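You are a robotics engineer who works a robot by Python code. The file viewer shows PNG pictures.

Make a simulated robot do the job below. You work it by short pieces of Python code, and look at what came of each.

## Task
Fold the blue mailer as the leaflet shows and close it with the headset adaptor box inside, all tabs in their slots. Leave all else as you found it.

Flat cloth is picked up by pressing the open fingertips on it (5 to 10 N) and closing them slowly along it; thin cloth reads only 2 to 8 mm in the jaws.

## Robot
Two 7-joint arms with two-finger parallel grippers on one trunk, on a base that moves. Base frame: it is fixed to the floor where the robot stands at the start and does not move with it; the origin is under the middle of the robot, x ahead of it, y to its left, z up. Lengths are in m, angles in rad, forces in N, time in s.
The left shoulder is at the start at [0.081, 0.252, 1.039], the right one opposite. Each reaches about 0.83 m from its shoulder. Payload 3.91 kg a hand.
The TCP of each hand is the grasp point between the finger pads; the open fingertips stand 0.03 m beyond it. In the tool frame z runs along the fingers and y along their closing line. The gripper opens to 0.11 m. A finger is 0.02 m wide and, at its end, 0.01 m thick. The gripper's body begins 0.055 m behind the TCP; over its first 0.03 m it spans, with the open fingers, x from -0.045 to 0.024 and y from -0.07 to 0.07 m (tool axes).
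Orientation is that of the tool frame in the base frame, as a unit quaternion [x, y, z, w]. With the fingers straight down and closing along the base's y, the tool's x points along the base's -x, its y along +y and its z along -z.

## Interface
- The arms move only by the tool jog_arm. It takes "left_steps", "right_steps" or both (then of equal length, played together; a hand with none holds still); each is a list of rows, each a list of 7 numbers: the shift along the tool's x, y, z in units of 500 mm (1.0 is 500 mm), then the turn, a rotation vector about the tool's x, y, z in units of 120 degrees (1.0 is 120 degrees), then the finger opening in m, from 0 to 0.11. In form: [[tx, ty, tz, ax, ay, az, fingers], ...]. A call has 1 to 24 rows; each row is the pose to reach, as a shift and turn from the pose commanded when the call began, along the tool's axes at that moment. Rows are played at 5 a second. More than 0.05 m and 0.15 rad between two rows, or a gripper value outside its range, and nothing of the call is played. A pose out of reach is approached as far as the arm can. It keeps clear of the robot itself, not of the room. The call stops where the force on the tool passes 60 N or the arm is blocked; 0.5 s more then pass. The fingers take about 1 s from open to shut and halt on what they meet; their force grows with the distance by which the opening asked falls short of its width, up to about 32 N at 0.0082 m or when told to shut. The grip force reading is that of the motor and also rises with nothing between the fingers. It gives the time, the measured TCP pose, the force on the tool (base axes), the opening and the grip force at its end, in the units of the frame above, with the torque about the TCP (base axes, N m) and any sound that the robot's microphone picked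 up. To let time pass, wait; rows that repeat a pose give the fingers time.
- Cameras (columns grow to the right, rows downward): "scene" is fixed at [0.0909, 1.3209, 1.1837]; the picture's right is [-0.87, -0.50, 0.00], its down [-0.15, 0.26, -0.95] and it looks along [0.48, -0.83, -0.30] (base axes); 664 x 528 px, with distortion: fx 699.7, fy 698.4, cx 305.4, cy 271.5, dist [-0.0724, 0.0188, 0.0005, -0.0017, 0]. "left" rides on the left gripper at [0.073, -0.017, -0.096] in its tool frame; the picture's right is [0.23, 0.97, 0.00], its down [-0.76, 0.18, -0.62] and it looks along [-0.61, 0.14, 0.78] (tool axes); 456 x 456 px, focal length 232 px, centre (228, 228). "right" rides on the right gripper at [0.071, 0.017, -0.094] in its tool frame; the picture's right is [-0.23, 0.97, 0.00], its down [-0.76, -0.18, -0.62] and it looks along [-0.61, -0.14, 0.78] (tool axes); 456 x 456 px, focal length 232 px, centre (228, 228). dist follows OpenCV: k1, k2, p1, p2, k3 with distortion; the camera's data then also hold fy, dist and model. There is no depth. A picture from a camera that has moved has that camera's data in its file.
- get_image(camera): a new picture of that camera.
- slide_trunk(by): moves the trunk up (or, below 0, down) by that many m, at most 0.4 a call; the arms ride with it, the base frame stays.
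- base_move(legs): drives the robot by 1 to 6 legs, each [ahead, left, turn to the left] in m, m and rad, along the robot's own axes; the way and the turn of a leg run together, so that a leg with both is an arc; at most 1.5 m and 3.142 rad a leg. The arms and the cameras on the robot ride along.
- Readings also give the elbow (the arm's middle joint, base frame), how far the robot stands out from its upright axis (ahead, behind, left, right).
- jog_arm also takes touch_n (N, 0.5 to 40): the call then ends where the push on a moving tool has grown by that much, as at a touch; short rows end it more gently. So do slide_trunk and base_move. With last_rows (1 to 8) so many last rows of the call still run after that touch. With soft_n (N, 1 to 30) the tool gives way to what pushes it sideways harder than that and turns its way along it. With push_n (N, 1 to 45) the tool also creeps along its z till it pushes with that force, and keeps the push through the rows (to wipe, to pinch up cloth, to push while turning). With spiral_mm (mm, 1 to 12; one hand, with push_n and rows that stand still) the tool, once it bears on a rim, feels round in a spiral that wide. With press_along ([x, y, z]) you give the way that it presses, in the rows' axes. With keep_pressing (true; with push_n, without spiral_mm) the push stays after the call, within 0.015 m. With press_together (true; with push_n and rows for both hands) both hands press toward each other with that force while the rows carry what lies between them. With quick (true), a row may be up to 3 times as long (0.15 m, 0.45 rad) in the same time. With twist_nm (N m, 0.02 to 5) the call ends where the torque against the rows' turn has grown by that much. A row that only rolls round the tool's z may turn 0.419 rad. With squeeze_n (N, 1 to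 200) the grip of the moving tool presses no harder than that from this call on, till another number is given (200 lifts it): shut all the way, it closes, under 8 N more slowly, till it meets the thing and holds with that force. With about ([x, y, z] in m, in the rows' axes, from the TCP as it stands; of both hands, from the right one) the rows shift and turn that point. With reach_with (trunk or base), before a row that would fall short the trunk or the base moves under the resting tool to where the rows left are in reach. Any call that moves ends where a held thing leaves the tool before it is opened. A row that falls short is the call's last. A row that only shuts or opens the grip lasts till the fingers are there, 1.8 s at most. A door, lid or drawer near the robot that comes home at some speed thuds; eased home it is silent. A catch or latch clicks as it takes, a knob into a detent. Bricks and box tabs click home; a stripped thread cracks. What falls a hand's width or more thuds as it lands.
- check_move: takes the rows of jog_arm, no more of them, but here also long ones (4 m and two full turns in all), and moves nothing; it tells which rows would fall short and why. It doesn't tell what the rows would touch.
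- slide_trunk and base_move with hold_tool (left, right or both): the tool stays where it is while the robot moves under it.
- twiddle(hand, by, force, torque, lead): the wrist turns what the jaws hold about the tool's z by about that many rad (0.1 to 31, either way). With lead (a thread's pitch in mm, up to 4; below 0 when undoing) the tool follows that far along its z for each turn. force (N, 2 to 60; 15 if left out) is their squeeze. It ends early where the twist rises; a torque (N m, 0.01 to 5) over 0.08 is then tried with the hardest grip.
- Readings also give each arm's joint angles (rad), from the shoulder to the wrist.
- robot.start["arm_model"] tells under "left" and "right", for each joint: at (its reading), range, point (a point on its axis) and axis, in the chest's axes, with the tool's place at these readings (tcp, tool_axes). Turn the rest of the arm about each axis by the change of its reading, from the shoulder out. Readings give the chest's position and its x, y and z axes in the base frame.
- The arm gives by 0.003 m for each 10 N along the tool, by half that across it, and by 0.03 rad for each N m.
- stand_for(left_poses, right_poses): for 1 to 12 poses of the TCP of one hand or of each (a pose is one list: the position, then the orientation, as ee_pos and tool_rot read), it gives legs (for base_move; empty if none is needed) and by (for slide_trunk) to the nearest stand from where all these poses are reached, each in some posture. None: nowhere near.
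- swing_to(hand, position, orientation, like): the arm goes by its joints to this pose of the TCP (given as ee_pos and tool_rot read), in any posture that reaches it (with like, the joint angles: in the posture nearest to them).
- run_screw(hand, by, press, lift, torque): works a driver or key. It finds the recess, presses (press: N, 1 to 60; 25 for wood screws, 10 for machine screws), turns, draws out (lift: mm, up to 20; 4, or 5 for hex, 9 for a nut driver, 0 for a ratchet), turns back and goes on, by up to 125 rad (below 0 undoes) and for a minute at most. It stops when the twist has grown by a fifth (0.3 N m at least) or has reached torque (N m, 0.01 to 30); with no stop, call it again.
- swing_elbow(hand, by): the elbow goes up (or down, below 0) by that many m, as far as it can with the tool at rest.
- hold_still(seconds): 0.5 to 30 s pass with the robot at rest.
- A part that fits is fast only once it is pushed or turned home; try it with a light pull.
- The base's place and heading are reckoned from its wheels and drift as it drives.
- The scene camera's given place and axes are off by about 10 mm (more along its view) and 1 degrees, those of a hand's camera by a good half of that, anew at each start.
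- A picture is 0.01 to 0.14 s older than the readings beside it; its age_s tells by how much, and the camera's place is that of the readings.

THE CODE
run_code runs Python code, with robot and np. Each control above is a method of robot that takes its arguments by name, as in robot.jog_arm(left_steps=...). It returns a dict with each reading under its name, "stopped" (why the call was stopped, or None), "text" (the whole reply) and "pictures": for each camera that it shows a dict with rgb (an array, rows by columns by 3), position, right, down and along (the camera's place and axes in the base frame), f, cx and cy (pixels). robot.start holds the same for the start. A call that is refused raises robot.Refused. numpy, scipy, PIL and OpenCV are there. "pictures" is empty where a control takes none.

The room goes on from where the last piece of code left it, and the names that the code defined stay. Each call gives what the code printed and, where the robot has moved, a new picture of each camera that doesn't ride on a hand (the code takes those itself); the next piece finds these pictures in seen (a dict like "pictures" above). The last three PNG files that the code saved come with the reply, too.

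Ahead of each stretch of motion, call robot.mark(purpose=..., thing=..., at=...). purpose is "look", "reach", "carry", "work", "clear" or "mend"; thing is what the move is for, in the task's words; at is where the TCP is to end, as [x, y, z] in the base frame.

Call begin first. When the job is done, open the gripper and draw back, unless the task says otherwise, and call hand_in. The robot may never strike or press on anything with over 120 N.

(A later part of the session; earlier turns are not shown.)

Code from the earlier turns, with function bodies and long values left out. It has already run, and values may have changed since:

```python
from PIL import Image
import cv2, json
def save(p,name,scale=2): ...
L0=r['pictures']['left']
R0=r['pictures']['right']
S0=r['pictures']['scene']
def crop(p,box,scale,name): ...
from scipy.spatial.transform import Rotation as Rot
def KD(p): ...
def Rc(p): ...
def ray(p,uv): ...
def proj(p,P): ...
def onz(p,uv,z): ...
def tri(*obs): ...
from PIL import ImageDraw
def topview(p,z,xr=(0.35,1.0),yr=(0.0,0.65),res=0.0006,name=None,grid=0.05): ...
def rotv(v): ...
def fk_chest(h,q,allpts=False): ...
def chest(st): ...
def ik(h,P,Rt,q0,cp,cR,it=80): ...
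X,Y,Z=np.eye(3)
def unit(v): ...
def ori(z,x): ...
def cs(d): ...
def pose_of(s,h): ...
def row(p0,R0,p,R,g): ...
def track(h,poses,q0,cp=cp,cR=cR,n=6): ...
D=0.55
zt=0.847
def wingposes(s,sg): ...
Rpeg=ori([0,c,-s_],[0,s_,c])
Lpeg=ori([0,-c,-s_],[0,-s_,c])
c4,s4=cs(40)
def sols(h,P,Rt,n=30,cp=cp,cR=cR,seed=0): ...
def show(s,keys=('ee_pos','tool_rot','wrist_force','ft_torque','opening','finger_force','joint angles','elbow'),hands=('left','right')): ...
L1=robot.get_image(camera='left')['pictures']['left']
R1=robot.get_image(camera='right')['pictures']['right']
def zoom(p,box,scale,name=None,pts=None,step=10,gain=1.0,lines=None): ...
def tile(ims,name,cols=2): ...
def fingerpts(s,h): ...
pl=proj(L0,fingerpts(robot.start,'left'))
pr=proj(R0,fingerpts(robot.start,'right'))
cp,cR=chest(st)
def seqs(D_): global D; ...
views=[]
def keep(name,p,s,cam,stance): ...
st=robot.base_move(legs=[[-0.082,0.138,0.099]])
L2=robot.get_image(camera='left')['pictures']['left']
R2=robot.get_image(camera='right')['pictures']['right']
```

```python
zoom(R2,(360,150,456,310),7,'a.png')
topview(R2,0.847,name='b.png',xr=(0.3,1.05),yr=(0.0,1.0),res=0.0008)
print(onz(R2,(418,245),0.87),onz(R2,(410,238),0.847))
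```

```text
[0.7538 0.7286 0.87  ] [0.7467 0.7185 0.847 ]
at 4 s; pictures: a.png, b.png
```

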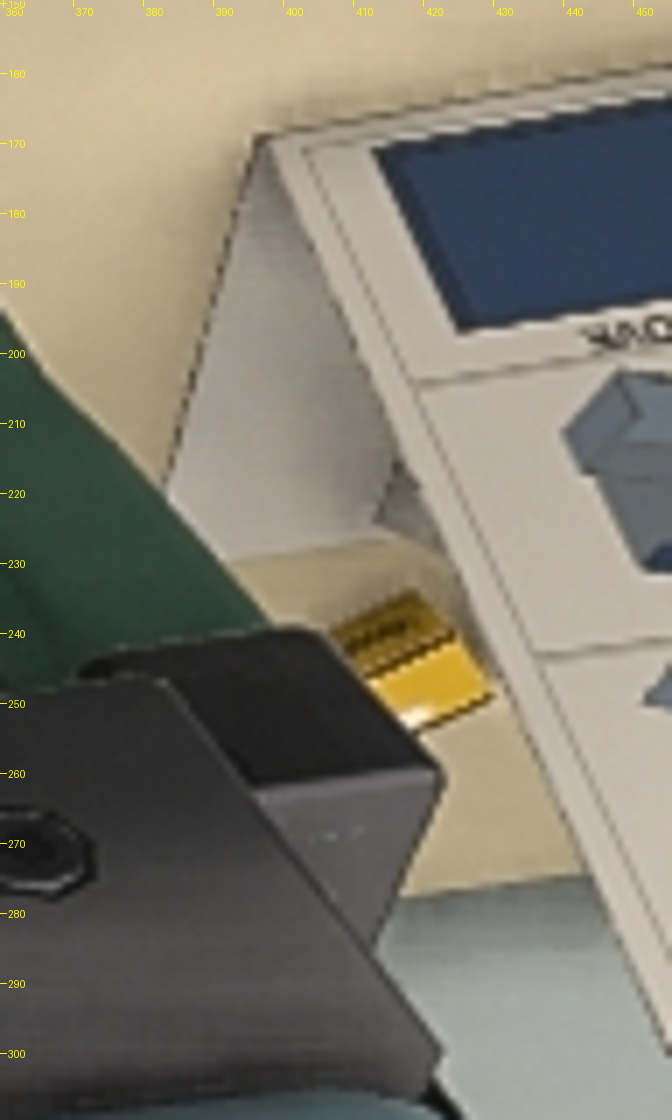

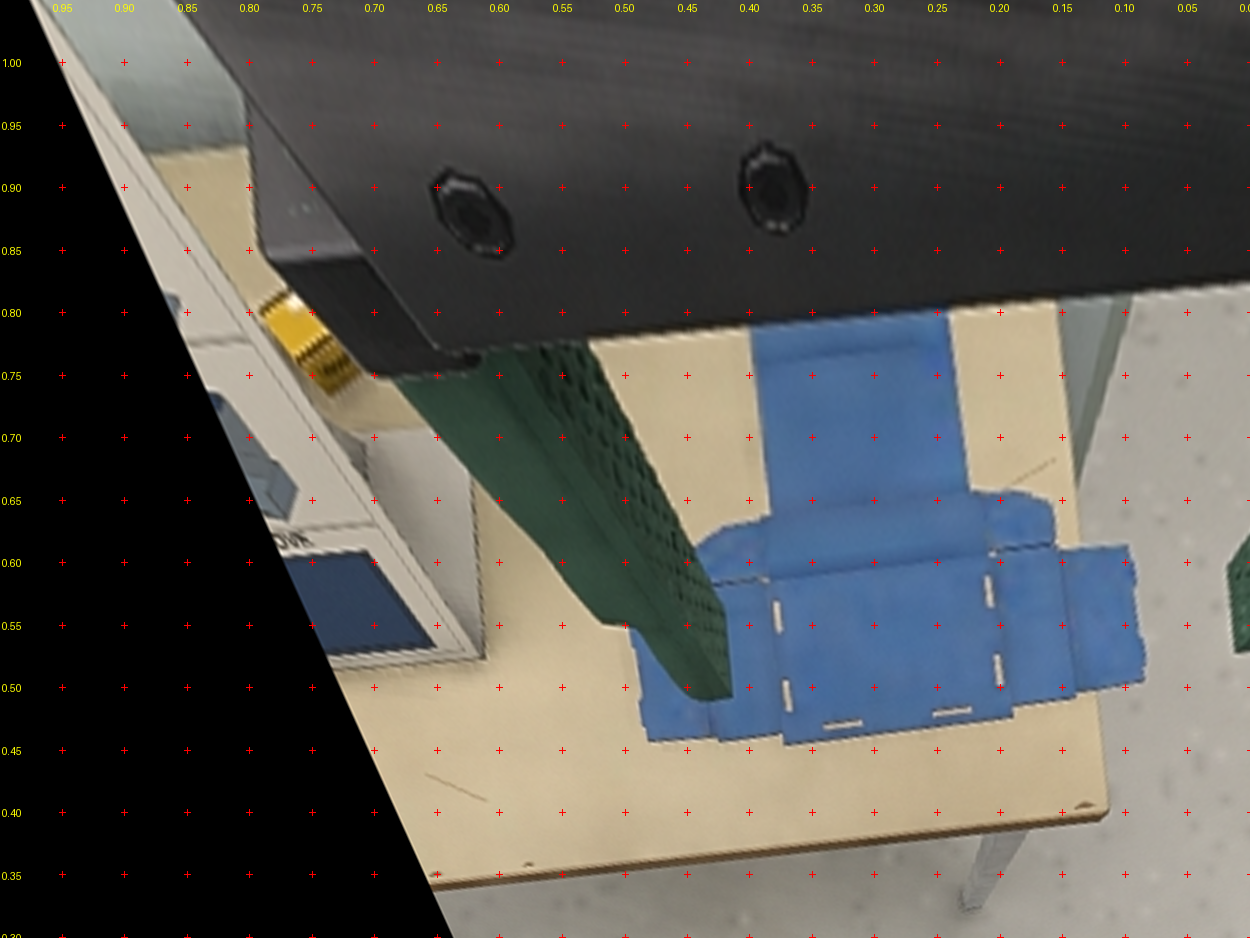

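```python
cp,cR=chest(st)
psi=0.102;O=np.array([0.398,0.115,0.0])
U=np.array([np.cos(psi),np.sin(psi),0]);V=np.array([-np.sin(psi),np.cos(psi),0]);RW=np.stack([U,V,Z],1)
def W(u,v,z): return O+u*U+v*V+z*Z
def toW(P): return (np.array(P)-O)@RW
def peg(a,t,RW_=None):
    ca,sa=cs(a);ct,st_=cs(t);M=RW if RW_ is None else RW_
    return M@ori([st_*ca,st_*sa,-ct],[-ct*ca,-ct*sa,-st_])
def wingp(s,vc=0.066,uf=-0.04):
    out=[]
    for a,b in ((0,0),(45,0),(90,0),(90,45),(90,90),(90,125),(90,160)):
        c1,s1=cs(a);c2,s2=cs(a+b);d=s*c2*V+s2*Z
        out.append(('w%d_%d'%(a,b),W(uf,vc+s*(0.091+0.052*c1),zt+0.052*s1)+0.035*d,ori(U,-d)))
    return out
sR=[('pre',W(0.10,-0.07,0.98),peg(65,45)),('peg0',W(0.17,-0.02,zt),peg(65,45)),('peg90',W(0.09,-0.02,zt+0.11),peg(65,45)),('ear0',W(0.10,-0.08,zt+0.045),peg(65,45)),('ear',W(0.05,-0.05,zt+0.045),peg(65,45)),('hold',W(0.02,0.02,zt+0.025),peg(65,30))]
sL=[('pre',W(0.07,0.17,0.98),peg(0,40)),('hold0',W(0.125,0.17,zt+0.025),peg(0,40)),('hold1',W(0.0,0.066,zt+0.025),peg(0,40)),('ear0',W(0.10,0.21,zt+0.045),peg(-65,45)),('ear',W(0.05,0.18,zt+0.045),peg(-65,45))]
for h,s,sq in(('right',-1,sR),('left',1,sL)):
    so=sols(h,sq[0][1],sq[0][2],n=14,cp=cp,cR=cR)
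    for q,el in so:
        print(h,'from',np.round(q,2))
        if q[1]>1.6 or q[0]>2.2 or q[5]>0: continue
        track(h,sq+wingp(s),q,cp,cR)
```

```text
right from [ 1.46  0.72 -1.11  1.62  1.51 -0.98 -0.4 ]
pre      [ 1.41  0.69 -1.03  1.62  1.47 -1.03 -0.41] err 0.000 elbow [ 0.25 -0.29  1.07]
peg0     [ 1.31  0.33 -0.99  1.01  1.43 -0.91 -0.81] err 0.000 elbow [ 0.26 -0.18  1.01]
peg90    [ 1.33  0.58 -0.99  1.64  1.3  -1.04 -0.32] err 0.000 elbow [ 0.25 -0.25  1.04]
ear0     [ 1.22  0.65 -0.96  1.52  1.4  -0.96 -0.57] err 0.000 elbow [ 0.22 -0.28  1.02]
ear      [ 1.15  0.68 -0.98  1.74  1.26 -0.94 -0.36] err 0.000 elbow [ 0.21 -0.29  1.01]
hold     [ 1.3   0.5  -1.2   1.73  1.05 -1.16 -0.04] err 0.000 elbow [ 0.25 -0.23  1.02]
w0_0     [-0.04 -0.21 -0.09  1.96  0.28  0.01  1.06] err 0.000 elbow [-0.12 -0.06  0.88]
w45_0    [-0.05 -0.25 -0.2   2.13 -0.5  -0.18  0.97] err 0.000 elbow [-0.13 -0.05  0.88]
w90_0    [ 0.26  0.17 -0.72  2.11 -1.17 -0.82  1.09] err 0.000 elbow [-0.02 -0.16  0.86]
w90_45   [ 0.42  0.25 -0.93  2.04 -1.18 -1.03  0.44] err 0.000 elbow [ 0.03 -0.18  0.86]
w90_90   [ 0.46  0.26 -1.    1.95 -1.23 -1.06 -0.24] err 0.000 elbow [ 0.04 -0.18  0.86]
w90_125  [ 0.45  0.28 -1.    1.9  -1.27 -1.05 -0.77] err 0.000 elbow [ 0.04 -0.18  0.87]
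w90_160  [ 0.44  0.32 -1.    1.89 -1.28 -1.04 -1.32] err 0.000 elbow [ 0.03 -0.2   0.87]
right from [ 1.06 -0.3   0.32  1.62  0.33 -1.96 -1.09]
pre      [ 1.21  0.55 -0.69  1.62  1.28 -1.26 -0.46] err 0.000 elbow [ 0.23 -0.25  1.01]
peg0     [ 1.27  0.29 -0.88  1.01  1.34 -0.97 -0.82] err 0.000 elbow [ 0.26 -0.17  1.  ]
peg90    [ 1.3   0.56 -0.94  1.64  1.28 -1.08 -0.33] err 0.000 elbow [ 0.25 -0.25  1.03]
ear0     [ 1.2   0.64 -0.94  1.52  1.39 -0.97 -0.58] err 0.000 elbow [ 0.22 -0.28  1.01]
ear      [ 1.14  0.68 -0.97  1.74  1.25 -0.95 -0.37] err 0.000 elbow [ 0.21 -0.29  1.01]
hold     [ 1.3   0.5  -1.2   1.73  1.05 -1.16 -0.04] err 0.000 elbow [ 0.25 -0.23  1.02]
w0_0     [-0.04 -0.21 -0.09  1.96  0.29  0.01  1.06] err 0.000 elbow [-0.12 -0.06  0.88]
w45_0    [-0.05 -0.25 -0.2   2.13 -0.49 -0.18  0.97] err 0.000 elbow [-0.13 -0.04  0.88]
w90_0    [ 0.26  0.17 -0.72  2.11 -1.17 -0.82  1.09] err 0.000 elbow [-0.03 -0.16  0.86]
w90_45   [ 0.42  0.25 -0.93  2.04 -1.18 -1.03  0.44] err 0.000 elbow [ 0.03 -0.18  0.86]
w90_90   [ 0.46  0.26 -1.    1.95 -1.23 -1.06 -0.24] err 0.000 elbow [ 0.04 -0.18  0.86]
w90_125  [ 0.45  0.28 -1.    1.9  -1.27 -1.05 -0.77] err 0.000 elbow [ 0.04 -0.18  0.87]
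w90_160  [ 0.44  0.32 -1.    1.89 -1.28 -1.04 -1.32] err 0.000 elbow [ 0.03 -0.2   0.87]
right from [ 1.1   0.41 -0.46  1.62 -2.01  1.43  2.62]
right from [ 1.19  0.54 -0.66  1.62  1.26 -1.28 -0.46]
pre      [ 1.31  0.64 -0.87  1.62  1.39 -1.13 -0.42] err 0.000 elbow [ 0.24 -0.28  1.04]
peg0     [ 1.29  0.31 -0.94  1.01  1.39 -0.94 -0.81] err 0.000 elbow [ 0.26 -0.17  1.01]
peg90    [ 1.32  0.57 -0.97  1.64  1.29 -1.06 -0.32] err 0.000 elbow [ 0.25 -0.25  1.03]
ear0     [ 1.21  0.64 -0.95  1.52  1.4  -0.97 -0.57] err 0.000 elbow [ 0.22 -0.28  1.02]
ear      [ 1.15  0.68 -0.97  1.74  1.25 -0.94 -0.37] err 0.000 elbow [ 0.21 -0.29  1.01]
hold     [ 1.3   0.5  -1.2   1.73  1.05 -1.16 -0.04] err 0.000 elbow [ 0.25 -0.23  1.02]
w0_0     [-0.04 -0.21 -0.09  1.96  0.28  0.01  1.06] err 0.000 elbow [-0.12 -0.06  0.88]
w45_0    [-0.05 -0.25 -0.2   2.13 -0.5  -0.18  0.97] err 0.000 elbow [-0.13 -0.05  0.88]
w90_0    [ 0.26  0.17 -0.72  2.11 -1.17 -0.82  1.09] err 0.000 elbow [-0.03 -0.16  0.86]
w90_45   [ 0.42  0.25 -0.93  2.04 -1.18 -1.03  0.44] err 0.000 elbow [ 0.03 -0.18  0.86]
w90_90   [ 0.46  0.26 -1.    1.95 -1.23 -1.06 -0.24] err 0.000 elbow [ 0.04 -0.18  0.86]
w90_125  [ 0.45  0.28 -1.    1.9  -1.27 -1.05 -0.77] err 0.000 elbow [ 0.04 -0.18  0.87]
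w90_160  [ 0.44  0.32 -1.    1.89 -1.28 -1.04 -1.32] err 0.000 elbow [ 0.03 -0.2   0.87]
left from [ 1.03  0.21 -0.65  1.93  0.16 -1.78  0.7 ]
pre      [ 1.48  0.52 -1.23  1.93  0.57 -1.58  1.22] err 0.000 elbow [0.19 0.55 1.07]
hold0    [ 1.41  0.45 -1.36  1.59  0.46 -1.25  1.21] err 0.000 elbow [0.19 0.53 1.04]
hold1    [ 1.32  0.27 -1.45  1.85  0.29 -1.61  1.47] err 0.000 elbow [0.2  0.47 1.  ]
ear0     [ 1.44  0.75 -1.32  1.52  1.63 -0.75 -0.59] err 0.000 elbow [0.15 0.61 1.07]
ear      [ 1.26  0.76 -1.14  1.74  1.34 -0.83 -0.36] err 0.000 elbow [0.12 0.61 1.04]
w0_0     [-0.04 -0.17 -0.08  1.97  0.74  0.01  0.64] err 0.000 elbow [-0.16  0.31  0.88]
w45_0    [-0.05 -0.27 -0.14  2.14 -0.14 -0.17  0.62] err 0.000 elbow [-0.16  0.28  0.89]
w90_0    [ 0.18  0.11 -0.62  2.13 -1.15 -0.69  1.02] err 0.000 elbow [-0.11  0.4   0.86]
w90_45   [ 0.39  0.26 -0.88  2.06 -1.18 -0.98  0.43] err 0.000 elbow [-0.05  0.45  0.86]
w90_90   [ 0.44  0.29 -0.97  1.97 -1.22 -1.04 -0.23] err 0.000 elbow [-0.03  0.45  0.87]
w90_125  [ 0.44  0.31 -0.98  1.93 -1.26 -1.03 -0.76] err 0.000 elbow [-0.04  0.46  0.87]
w90_160  [ 0.43  0.35 -0.98  1.92 -1.27 -1.02 -1.31] err 0.000 elbow [-0.04  0.48  0.87]
left from [ 1.9   0.56 -1.73  1.93 -2.37  1.33 -1.61]
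at 4 s; pictures: none, as the robot has not moved
```

```python
def quat(R): return [float(x) for x in Rot.from_matrix(R).as_quat()]
def fl(v): return [round(float(x),4) for x in v]
def pics(tag,stance=1,cams=('left','right'),sv=True):
    out=[]
    for c in cams:
        p=robot.get_image(camera=c)['pictures'][c];keep(c[0].upper()+tag,p,st,c,stance);globals()[c[0].upper()+tag]=p
        if sv: save(p,c[0]+'.png')
P=W(0.10,-0.08,0.98)
robot.mark(purpose='reach',thing='blue mailer',at=fl(P))
st=robot.swing_to(hand='right',position=fl(P),orientation=quat(peg(65,45)),like=[1.4,0.69,-1.03,1.62,1.47,-1.03,-0.41])
show(st,hands=['right'])
P=W(0.07,0.17,0.98)
robot.mark(purpose='reach',thing='blue mailer',at=fl(P))
st=robot.swing_to(hand='left',position=fl(P),orientation=quat(peg(0,40)),like=[1.4,0.48,-1.15,1.93,0.5,-1.6,1.15])
show(st);print(st['chest position'],st['robot x, y, heading'])
pics('3')
```

```text
t 9.8 stopped: None
  right {'ee_pos': [0.5049, 0.0448, 0.9803], 'tool_rot': [-0.535, 0.753, 0.224, 0.311], 'wrist_force': [-0.2, 0.4, 0.0], 'ft_torque': [0.02, 0.03, -0.03], 'opening': 0.11, 'finger_force': 0.1, 'joint angles': [1.436, 0.733, -1.068, 1.627, 1.515, -1.002, -0.428], 'elbow': [0.2455, -0.3008, 1.0754]}
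t 13.5 stopped: None
  left {'ee_pos': [0.4499, 0.2924, 0.98], 'tool_rot': [-0.049, 0.938, 0.02, 0.342], 'wrist_force': [0.5, -0.4, 0.0], 'ft_torque': [-0.01, 0.0, 0.01], 'opening': 0.11, 'finger_force': 0.1, 'joint angles': [1.367, 0.475, -1.089, 1.934, 0.485, -1.644, 1.124], 'elbow': [0.1844, 0.538, 1.0379]}
  right {'ee_pos': [0.5049, 0.0452, 0.9803], 'tool_rot': [-0.535, 0.753, 0.224, 0.313], 'wrist_force': [-0.4, -0.7, 0.4], 'ft_torque': [0.02, -0.06, -0.01], 'opening': 0.11, 'finger_force': 0.2, 'joint angles': [1.436, 0.731, -1.07, 1.627, 1.513, -1.0, -0.428], 'elbow': [0.2421, -0.2952, 1.0792]}
[-0.0589, 0.1293, 1.1971] [-0.0911, 0.1238, 0.104]
at 14 s; pictures: scene, l.png, r.png
```

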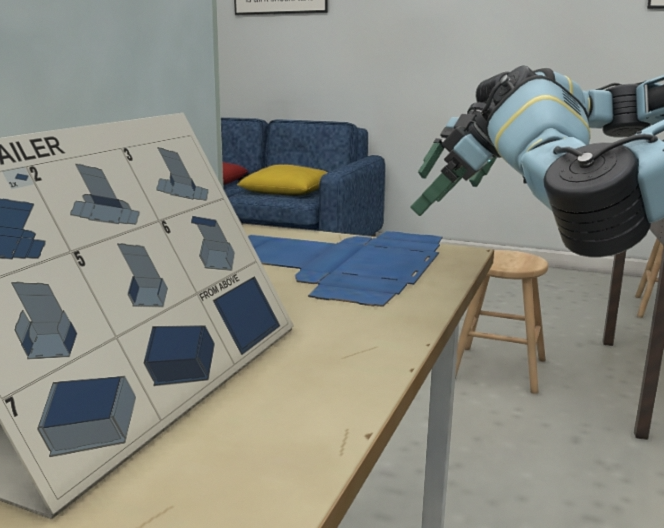

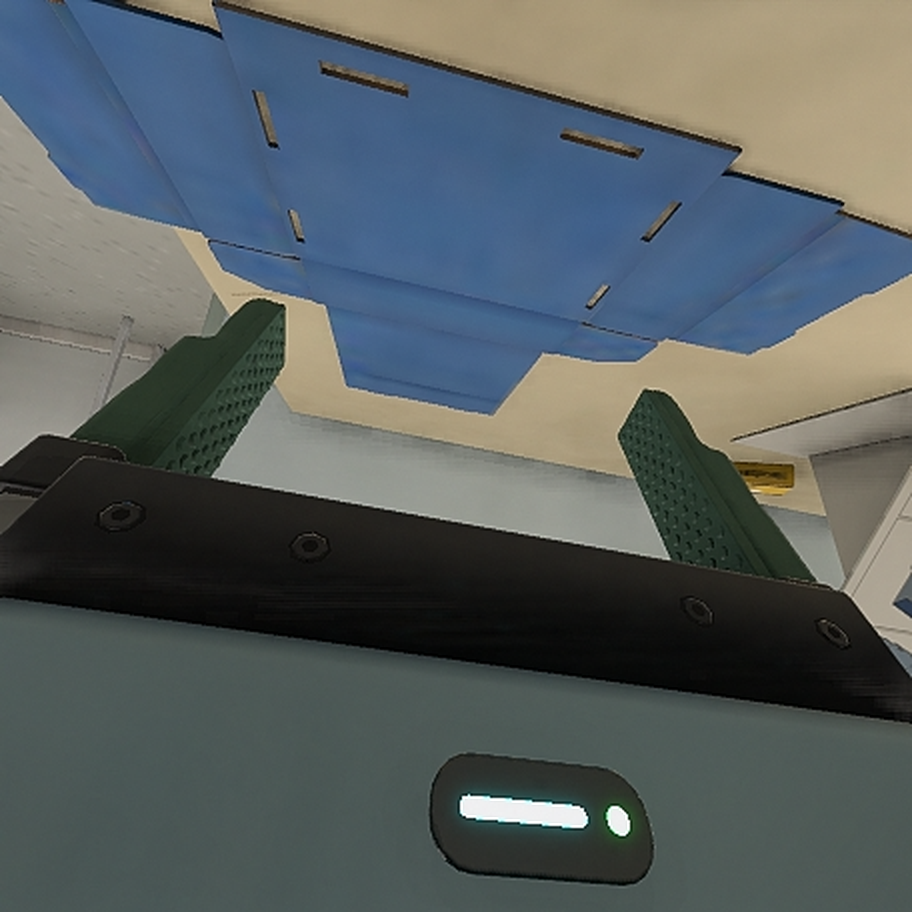

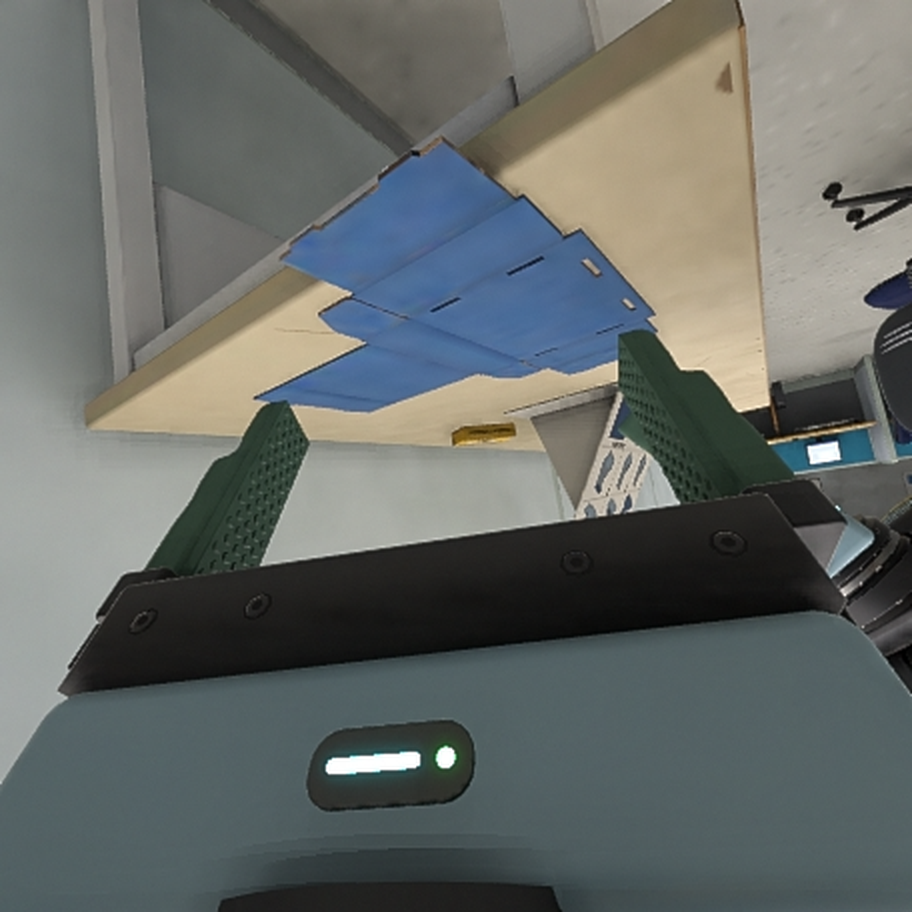

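```python
topview(L3,0.847,name='a.png',xr=(0.42,0.85),yr=(0.06,0.53),res=0.0004,grid=0.02);topview(R3,0.847,name='b.png',xr=(0.38,0.7),yr=(0.05,0.42),res=0.0003,grid=0.02)
zoom(R3,(120,55,340,215),6,'c.png')
```

```text
at 14 s; pictures: a.png, b.png, c.png
```

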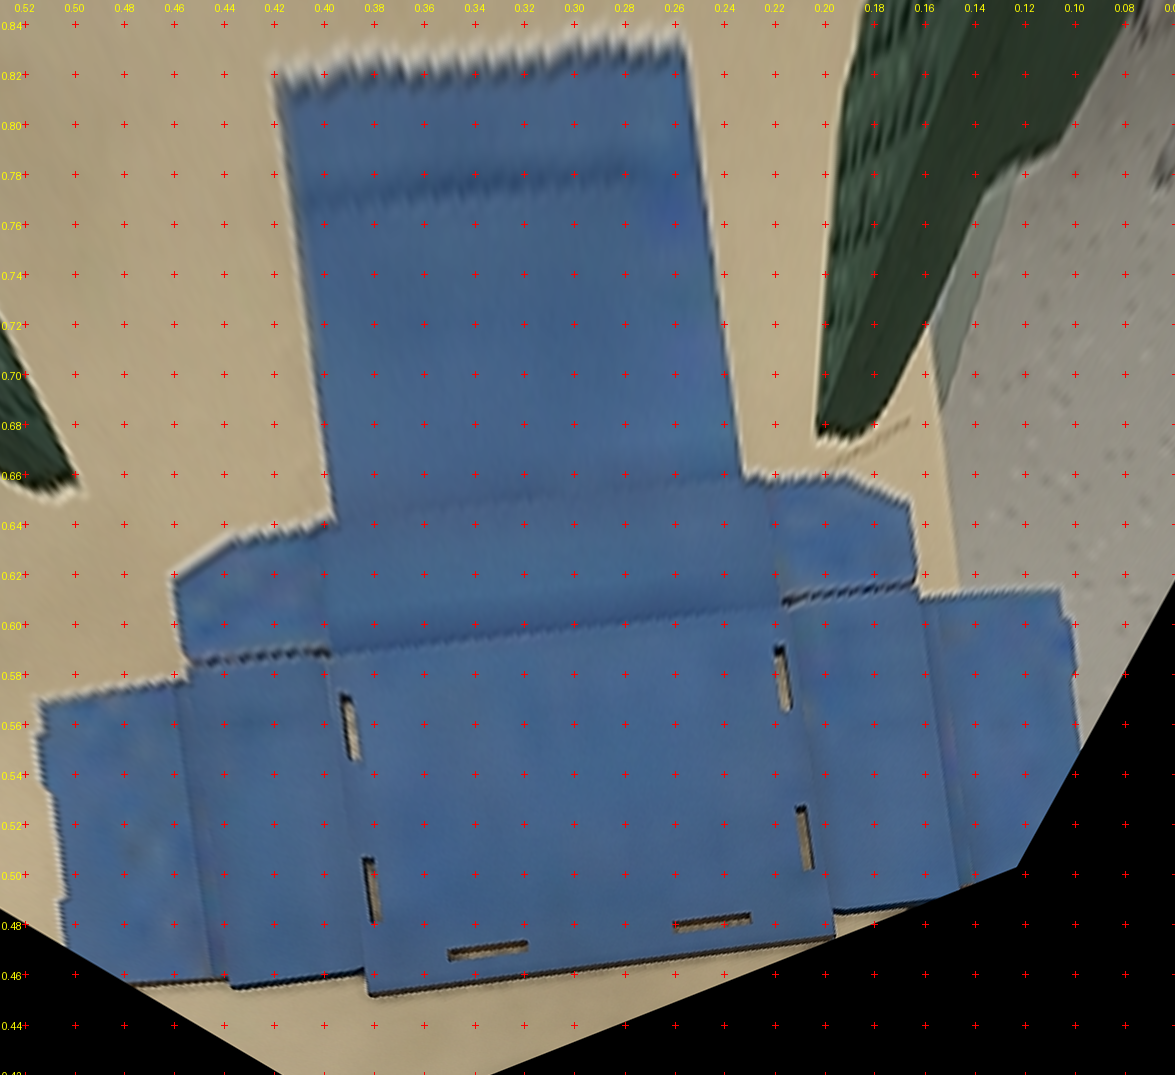

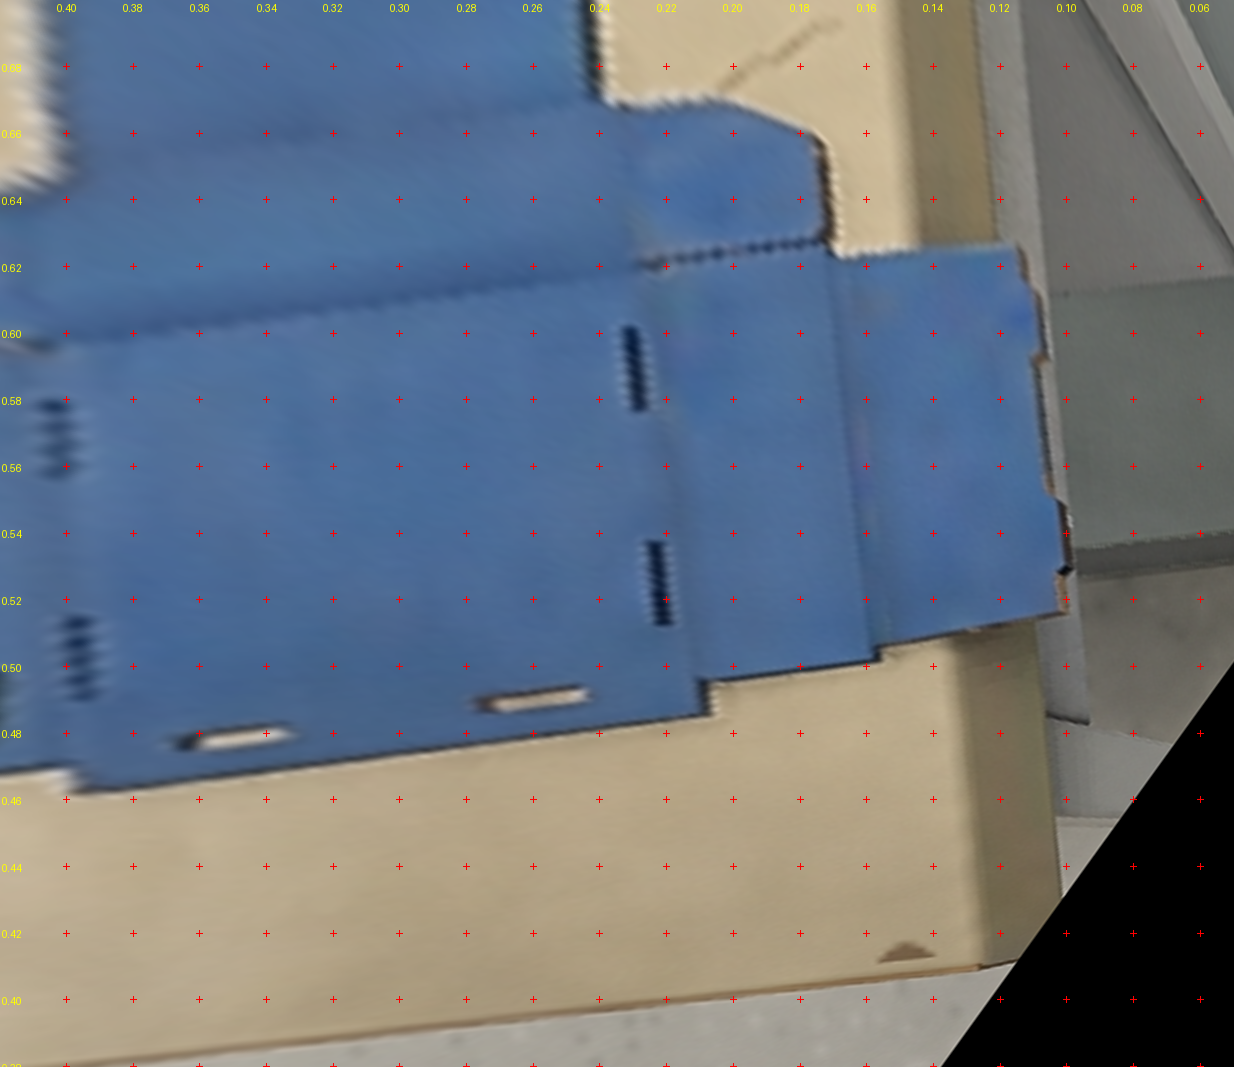

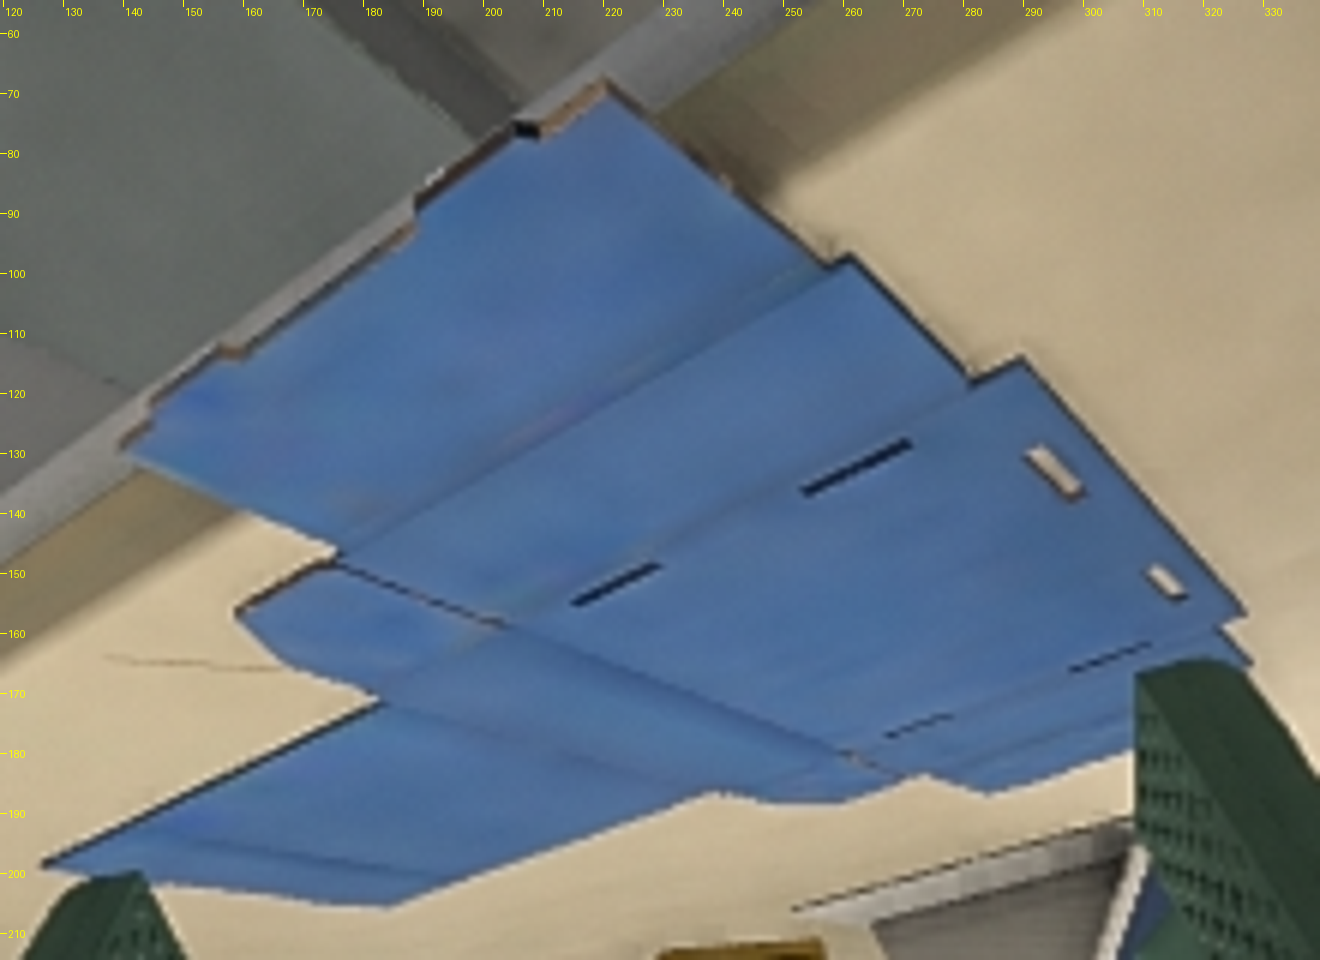

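```python
from scipy.optimize import least_squares
from scipy.ndimage import map_coordinates, gaussian_filter
VD={v['name']:v for v in views}
CAL={'left':np.zeros(6),'right':np.zeros(6),'scene':np.zeros(6)}
ST={0:np.zeros(3),1:np.zeros(3)}
def fix(p,cam,cal=None,stn=None):
    c=(CAL[cam] if cal is None else cal);R=Rc(p);pos=np.array(p['position'])+R@c[:3];R=R@rotv(c[3:])
    if stn is not None:
        Rz=rotv(Z*stn[2]);pos=Rz@pos+np.array([stn[0],stn[1],0]);R=Rz@R
    q=dict(p);q.update(position=pos,right=R[:,0],down=R[:,1],along=R[:,2]);return q
def pj(p,P):
    Q=(np.atleast_2d(P)-p['position'])@np.stack([p['right'],p['down'],p['along']],1);x=Q[:,0]/Q[:,2];y=Q[:,1]/Q[:,2]
    if 'dist' in p:
        Dd=p['dist'];r2=x*x+y*y;f=1+Dd[0]*r2+Dd[1]*r2*r2
        x,y=x*f+2*Dd[2]*x*y+Dd[3]*(r2+2*x*x),y*f+Dd[2]*(r2+2*y*y)+2*Dd[3]*x*y
    return np.stack([p['f']*x+p['cx'],p.get('fy',p['f'])*y+p['cy']],1)
G=dict(w0=0.0915,a1=0.010,w1=0.142,a2=0.0135,a3=0.018,w2=0.1975,a4=0.125,a5=0.129,we=0.147,ae1=0.167,ae2=0.179,we2=0.124,al=0.183,wl=0.080,aend=0.355,sb0=0.0835,sb1=0.0875,s1=0.028,s2=0.053,s3=0.092,s4=0.117,fa0=0.0095,fa1=0.014,fb0=0.029,fb1=0.060)
GK=list(G)
def edges(g):
    # each edge: p0,p1 with blue on the side given by n (inward)
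    E=[((0,0),(0,g['w0'])),((0,g['w0']),(g['a1'],g['w0'])),((g['a1'],g['w0']),(g['a1'],g['w1'])),((g['a2'],g['w1']),(g['a3'],g['w2'])),((0.056,g['w2']),(0.090,g['w2'])),((g['a4'],g['w2']),(g['a5'],g['w1']+0.006)),((0.138,g['we']),(g['ae1'],g['we'])),((g['ae1'],g['we']),(g['ae2'],g['we2'])),((g['ae2'],g['we2']),(g['al'],0.09)),((g['al']+0.003,g['wl']),(0.30,g['wl'])),((g['aend'],0.025),(g['aend'],0))]
    for a0,a1,b0,b1 in((g['s1'],g['s2'],g['sb0'],g['sb1']),(g['s3'],g['s4'],g['sb0'],g['sb1']),(g['fa0'],g['fa1'],g['fb0'],g['fb1'])):
        E+=[((a0,b0),(a1,b0)),((a1,b0),(a1,b1)),((a1,b1),(a0,b1)),((a0,b1),(a0,b0))]
    E=np.array(E);M=E[:,::-1].copy();M[...,1]*=-1
    return np.concatenate([E,M])
def b2w(B,ab,z=None):
    ab=np.atleast_2d(ab);c,s=np.cos(B[2]),np.sin(B[2])
    return np.stack([B[0]+c*ab[:,0]-s*ab[:,1],B[1]+s*ab[:,0]+c*ab[:,1],np.full(len(ab),B[3] if z is None else z)],1)
FO={'left':np.array([(142.3,152),(141.5,182.5),(321.3,194),(308.3,217.7)]),'right':np.array([(143,199.5),(154.3,221.5),(308.7,166.8),(308.7,193.5)])}
man={'R3':[(289.7,115.3),(327,156.7)],'R0':[(307.6,135.3),(453,84)],'L0':[(10.8,186.5),(147.5,199.3)],'L3':[(107,1.5),(369.5,76)],'R1':[(288,110.5),(390.5,73)],'L1':[(69.5,149),(170,159.3)],'R2':[(210.5,172.5),(291.5,153.5)],'S0':[(438.2,252.3),(413.7,283)]}
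def unpack(x):
    return dict(left=x[0:6],right=x[6:12],scene=x[12:18]),{0:x[18:21],1:np.zeros(3)},x[21:25],dict(zip(GK,x[25:25+len(GK)])),x[-2:]
def vfix(v,cal,stn): return fix(v['p'],v['cam'],cal[v['cam']],stn[v['stance']])
x0=np.r_[np.zeros(21),0.465,0.283,0.115,0.847,[G[k] for k in GK],0.03,0.01]
def base_res(x,wm=1.0):
    cal,stn,B,g,fg=unpack(x);r=[]
    for c in cal: r+=list(cal[c][:3]/(0.012 if c=='scene' else 0.006))+list(cal[c][3:]/(0.018 if c=='scene' else 0.01))
    r+=list(stn[0]/np.array([0.004,0.004,0.005]))+list((x[25:25+len(GK)]-x0[25:25+len(GK)])/0.004)+[(fg[0]-0.03)/0.0007,(fg[1]-0.01)/0.001]
    for h,n in(('left','L0'),('right','R0')):
        p,R=pose_of(VD[n]['s'],h);pts=[p+R@np.array([xx,y,fg[0]]) for y in(-0.055,0.055) for xx in(fg[1],-fg[1])]
        r+=list((pj(fix(VD[n]['p'],h,cal[h]),pts)-FO[h]).ravel()/0.7)
    for n,uv in man.items(): r+=list((pj(vfix(VD[n],cal,stn),b2w(B,[(0,-g['w0']),(0,g['w0'])]))-np.array(uv)).ravel()*wm)
    return r
so=least_squares(base_res,x0,x_scale=0.01);xb=so.x;cal,stn,B,g,fg=unpack(xb);print(cal,stn,B,fg,so.cost)
def blueness(p): 
    a=p['rgb'].astype(float);return (a[...,2]-0.6*a[...,0]-0.4*a[...,1])
def find_edges(pf,bl,P0,P1,rng=3.0,spacing=3.0):
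    out=[]
    for i in range(len(P0)):
        q=pj(pf,np.array([P0[i],P1[i]]));Ln=np.linalg.norm(q[1]-q[0])
        if Ln<3 or Ln>1000 or min((P0[i]-pf['position'])@pf['along'],(P1[i]-pf['position'])@pf['along'])<0.02: continue
        n=max(1,int((Ln-3)/spacing));ts=(np.arange(n)+0.5)/n;ts=0.5+(ts-0.5)*(Ln-3)/Ln
        dv=P1[i]-P0[i]
        for t in ts:
            P=P0[i]+t*dv;uv=pj(pf,np.array([P,P+0.01*dv]));d=unit(uv[1]-uv[0]);nn=np.array([d[1],-d[0]])
            out.append((i,t,uv[0],nn))
    return out
def match(pf,bl,P0,P1,inw,rng):
    res=[];ss=np.arange(-rng-1,rng+1.01,0.25);H,Wd=bl.shape
    for i,t,uv,nn in find_edges(pf,bl,P0,P1):
        if not(rng+2<uv[0]<Wd-rng-3 and rng+2<uv[1]<H-rng-3):continue
        P=P0[i]+t*(P1[i]-P0[i]);ui=pj(pf,P+0.001*inw[i])[0]-uv
        if ui@nn<0: nn=-nn
        prof=map_coordinates(bl,[uv[1]+ss*nn[1],uv[0]+ss*nn[0]],order=1)
        gr=prof[4:]-prof[:-4];sg=ss[2:-2];k=np.argmax(gr)
        if k<2 or k>len(gr)-3 or gr[k]<12 or prof[min(k+8,len(prof)-1)]<28: continue
        w=np.maximum(gr[k-2:k+3],0)**2;res.append((i,t,uv+nn*(w@sg[k-2:k+3])/w.sum(),nn))
    return res
BL={v['name']:gaussian_filter(blueness(v['p']),0.5) for v in views}
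def modelE(B,g):
    E=edges(g);P0=b2w(B,E[:,0]);P1=b2w(B,E[:,1]);d=P1-P0;return P0,P1,np.cross(d/np.linalg.norm(d,axis=1)[:,None],Z)
for rng in(5,3,2,2):
    cal,stn,B,g,fg=unpack(xb);P0,P1,inw=modelE(B,g);M={}
    for v in views:
        m=match(vfix(v,cal,stn),BL[v['name']],P0,P1,inw,rng)
        if len(m)>5: M[v['name']]=[np.array([a[j] for a in m]) for j in range(4)]
    def full(x,det=False):
        r=base_res(x,0.3);cal,stn,B,g,fg=unpack(x);P0,P1,_=modelE(B,g);dd={}
        for n,(i,t,uv,nn) in M.items():
            e=((pj(vfix(VD[n],cal,stn),P0[i]+t[:,None]*(P1[i]-P0[i]))-uv)*nn).sum(1);dd[n]=(len(e),round(float(np.median(np.abs(e))),2))
            r+=list(np.sign(e)*np.sqrt(np.log1p((e/0.7)**2))*0.6)
        return dd if det else np.array(r)
    so=least_squares(full,xb,x_scale=0.01);xb=so.x;print(rng,full(xb,True))
cal,stn,B,g,fg=unpack(xb);print(cal,stn,B,fg);print({k:round(v,4) for k,v in g.items()})
```

```text
{'left': array([ 0.001 ,  0.0057,  0.0011,  0.0038, -0.015 , -0.0166]), 'right': array([ 0.0021,  0.0004, -0.0143, -0.0067,  0.0058, -0.0098]), 'scene': array([-0.0074,  0.0013, -0.0014,  0.0038,  0.0035,  0.0042])} {0: array([ 0.0026,  0.0011, -0.0022]), 1: array([0., 0., 0.])} [0.4662 0.2864 0.1276 0.8526] [0.0296 0.0096] 13.439169116703702
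5 {'L0': (73, 0.4), 'R0': (171, 0.15), 'L1': (110, 0.31), 'R1': (162, 0.2), 'S0': (87, 0.18), 'L2': (41, 0.47), 'R2': (114, 0.24), 'L3': (295, 0.2), 'R3': (119, 0.13)}
3 {'L0': (78, 0.38), 'R0': (180, 0.2), 'L1': (112, 0.27), 'R1': (161, 0.24), 'S0': (88, 0.19), 'L2': (47, 0.49), 'R2': (113, 0.25), 'L3': (315, 0.21), 'R3': (121, 0.2)}
2 {'L0': (78, 0.45), 'R0': (184, 0.21), 'L1': (112, 0.25), 'R1': (166, 0.23), 'S0': (88, 0.22), 'L2': (48, 0.48), 'R2': (113, 0.25), 'L3': (316, 0.22), 'R3': (120, 0.22)}
2 {'L0': (78, 0.37), 'R0': (184, 0.22), 'L1': (112, 0.26), 'R1': (166, 0.23), 'S0': (88, 0.23), 'L2': (48, 0.48), 'R2': (114, 0.25), 'L3': (318, 0.22), 'R3': (120, 0.22)}
{'left': array([ 0.0004,  0.0074, -0.0016,  0.0052, -0.0108, -0.0162]), 'right': array([ 0.0021,  0.0018, -0.0168, -0.0072,  0.0056, -0.0089]), 'scene': array([-0.0081, -0.0002,  0.0007,  0.0039,  0.005 ,  0.0029])} {0: array([ 0.0015,  0.0001, -0.0015]), 1: array([0., 0., 0.])} [0.4639 0.2855 0.1322 0.855 ] [0.0275 0.0097]
{'w0': np.float64(0.0937), 'a1': np.float64(0.0092), 'w1': np.float64(0.1421), 'a2': np.float64(0.013), 'a3': np.float64(0.0168), 'w2': np.float64(0.2034), 'a4': np.float64(0.1274), 'a5': np.float64(0.1308), 'we': np.float64(0.1468), 'ae1': np.float64(0.168), 'ae2': np.float64(0.1821), 'we2': np.float64(0.1235), 'al': np.float64(0.1843), 'wl': np.float64(0.0817), 'aend': np.float64(0.3573), 'sb0': np.float64(0.084), 'sb1': np.float64(0.0887), 's1': np.float64(0.0271), 's2': np.float64(0.0526), 's3': np.float64(0.0915), 's4': np.float64(0.117), 'fa0': np.float64(0.0083), 'fa1': np.float64(0.0132), 'fb0': np.float64(0.0291), 'fb1': np.float64(0.0608)}
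at 14 s; pictures: none, as the robot has not moved
```

```python
Jm=so.jac;C=np.linalg.inv(Jm.T@Jm);sd=np.sqrt(np.diag(C));print('sd',sd[:25],sd[-2:])
r=base_res(xb,0.3);print(np.round(r[:21],1),np.round(r[21+len(GK):21+len(GK)+18],1))
def overlay(n,box,scale,name=None):
    cal,stn,B,g,fg=unpack(xb);P0,P1,_=modelE(B,g);pf=vfix(VD[n],cal,stn)
    return zoom(VD[n]['p'],box,scale,name,lines=[pj(pf,np.array([a,b])) for a,b in zip(P0,P1)],step=20)
overlay('L3',(0,0,456,220),3,'a.png');overlay('R0',(230,70,456,260),5,'b.png');overlay('L0',(0,170,240,270),5,'c.png');
```

```text
sd [0.0003 0.0005 0.0004 0.0014 0.0015 0.0009 0.0004 0.0005 0.0005 0.001  0.0013 0.0011 0.0051 0.0032 0.0066 0.0028 0.0047 0.004  0.0005 0.001  0.0015 0.0003
 0.0003 0.0015 0.0004] [0.0005 0.0002]
[ 0.1  1.2 -0.3  0.5 -1.1 -1.6  0.3  0.3 -2.8 -0.7  0.6 -0.9 -0.7 -0.   0.1  0.2  0.3  0.2  0.4  0.  -0.3] [-3.6 -0.3  0.8  0.9  1.5  0.1 -1.2 -0.6 -1.9  0.1  0.6  0.1  1.1  0.1 -0.7 -0.4 -0.5 -0.4]
at 14 s; pictures: a.png, b.png, c.png
```

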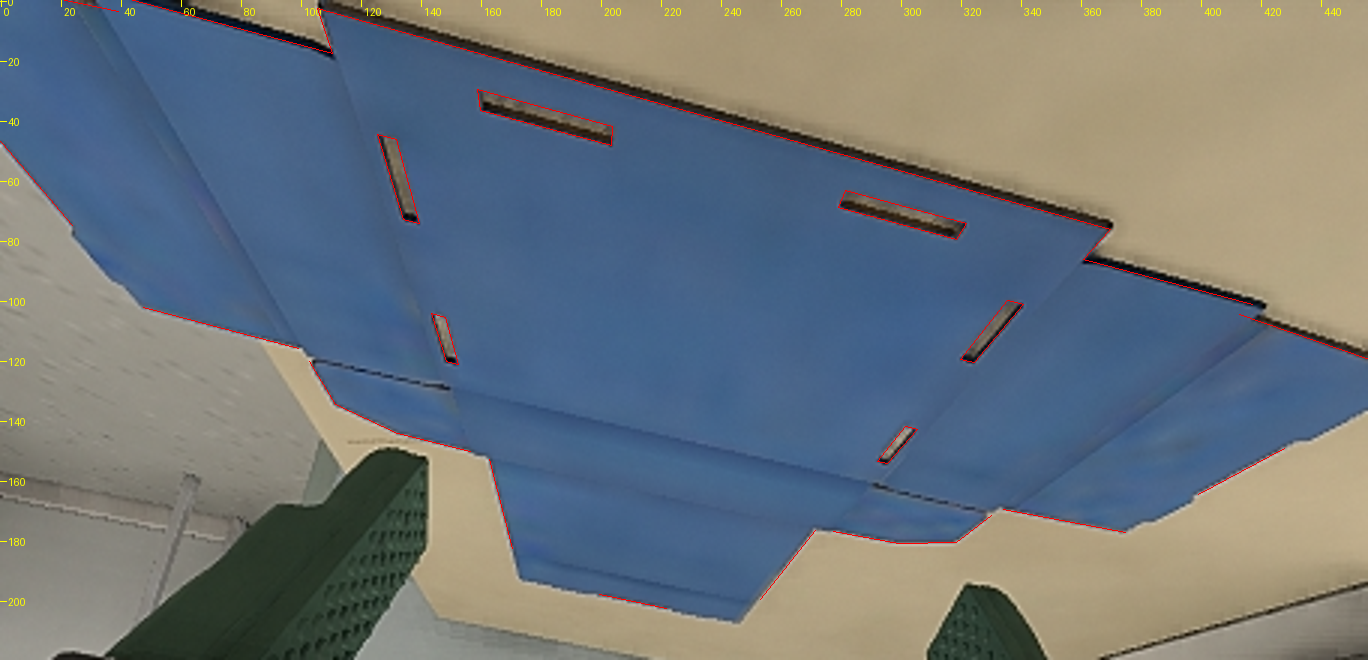

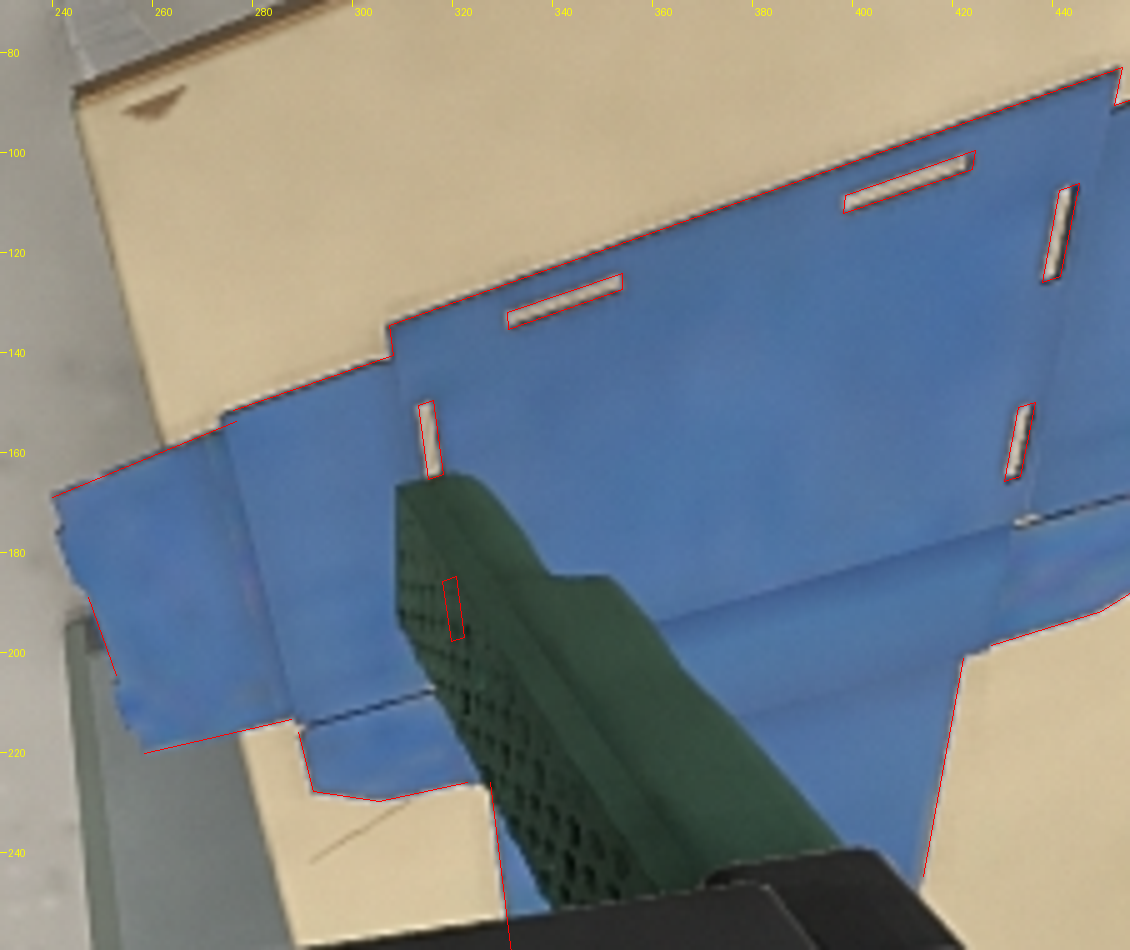

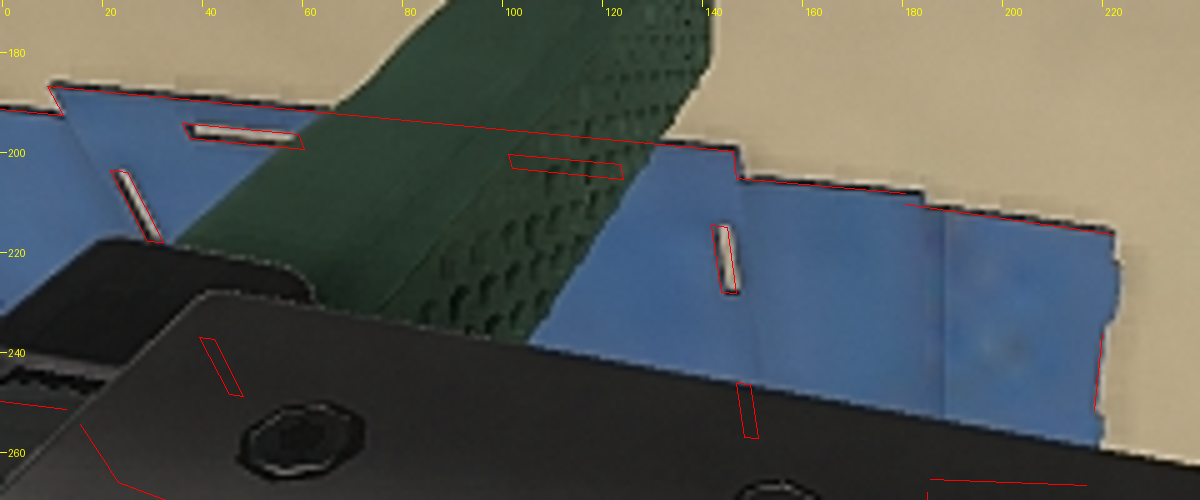

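```python
cal,stn,B0,G,fg=unpack(xb);CAL.update({k:v.copy() for k,v in cal.items()});ST=stn
def cam(n): v=VD[n] if n in VD else [w for w in views if w['name']==n][-1]; return fix(v['p'],v['cam'],None,ST.get(v['stance'],np.zeros(3)))
def planeview(pf,O_,ex,ey,xr,yr,res,grid=0.01,name=None,gain=1.0,lab=2):
    xs=np.arange(xr[0],xr[1],res);ys=np.arange(yr[1],yr[0],-res);Yg,Xg=np.meshgrid(ys,xs,indexing='ij')
    P=O_+Xg[...,None]*ex+Yg[...,None]*ey;uv=pj(pf,P.reshape(-1,3)).reshape(Xg.shape+(2,)).astype(np.float32)
    a=cv2.remap(pf['rgb'],uv[...,0],uv[...,1],cv2.INTER_CUBIC);a=np.clip(a*gain,0,255).astype(np.uint8);im=Image.fromarray(a);d=ImageDraw.Draw(im)
    for i in range(int(np.ceil(xr[0]/grid)),int(xr[1]/grid)+1):
        c=(i*grid-xr[0])/res
        if i%lab==0:d.text((c-8,2),'%d'%round(i*grid*1000),fill=(255,255,0))
        for j in range(int(np.ceil(yr[0]/grid)),int(yr[1]/grid)+1):
            r_=(yr[1]-j*grid)/res;d.point([(c,r_),(c+1,r_),(c,r_+1),(c-1,r_),(c,r_-1)],fill=(255,0,0))
            if j%lab==0:d.text((2,r_-5),'%d'%round(j*grid*1000),fill=(255,255,0))
    if name: im.save(name)
    return im
def bframe(B): return np.array([B[0],B[1],B[3]]),np.array([np.cos(B[2]),np.sin(B[2]),0]),np.array([-np.sin(B[2]),np.cos(B[2]),0])
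Ob,Ab,Bb=bframe(B0)
planeview(cam('L3'),Ob,-Bb,Ab,(-0.215,0.0),(-0.01,0.20),0.0002,name='a.png',gain=1.6)
planeview(cam('R0'),Ob,-Bb,Ab,(0.0,0.215),(-0.1,0.20),0.00025,name='b.png',gain=1.3)
planeview(cam('R1'),Ob,-Bb,Ab,(-0.22,0.22),(-0.1,0.37),0.0004,name='c.png',gain=1.3)
for n,uv in(('R0',(245,89.5)),('R3',(370.3,12.3)),('R1',(241,75.5)),('L1',(12,93)),('R2',(168.7,144.5))): print(n,onz(cam(n),uv,B0[3]-0.002))
print('far right corner',onz(cam('R3'),(44,214),B0[3]-0.002),'front left',onz(cam('R3'),(384,203),B0[3]-0.002),onz(cam('S0'),(321,527),B0[3]-0.002),onz(cam('S0'),(492,249.5),B0[3]-0.002))
```

```text
R0 [0.3998 0.1133 0.853 ]
R3 [0.4021 0.1104 0.853 ]
R1 [0.399  0.1147 0.853 ]
L1 [0.4008 0.117  0.853 ]
R2 [0.4031 0.1158 0.853 ]
far right corner [1.0051 0.1843 0.853 ] front left [0.2487 1.4408 0.853 ] [0.3038 0.945  0.853 ] [0.4008 0.1249 0.853 ]
at 14 s; pictures: a.png, b.png, c.png
```

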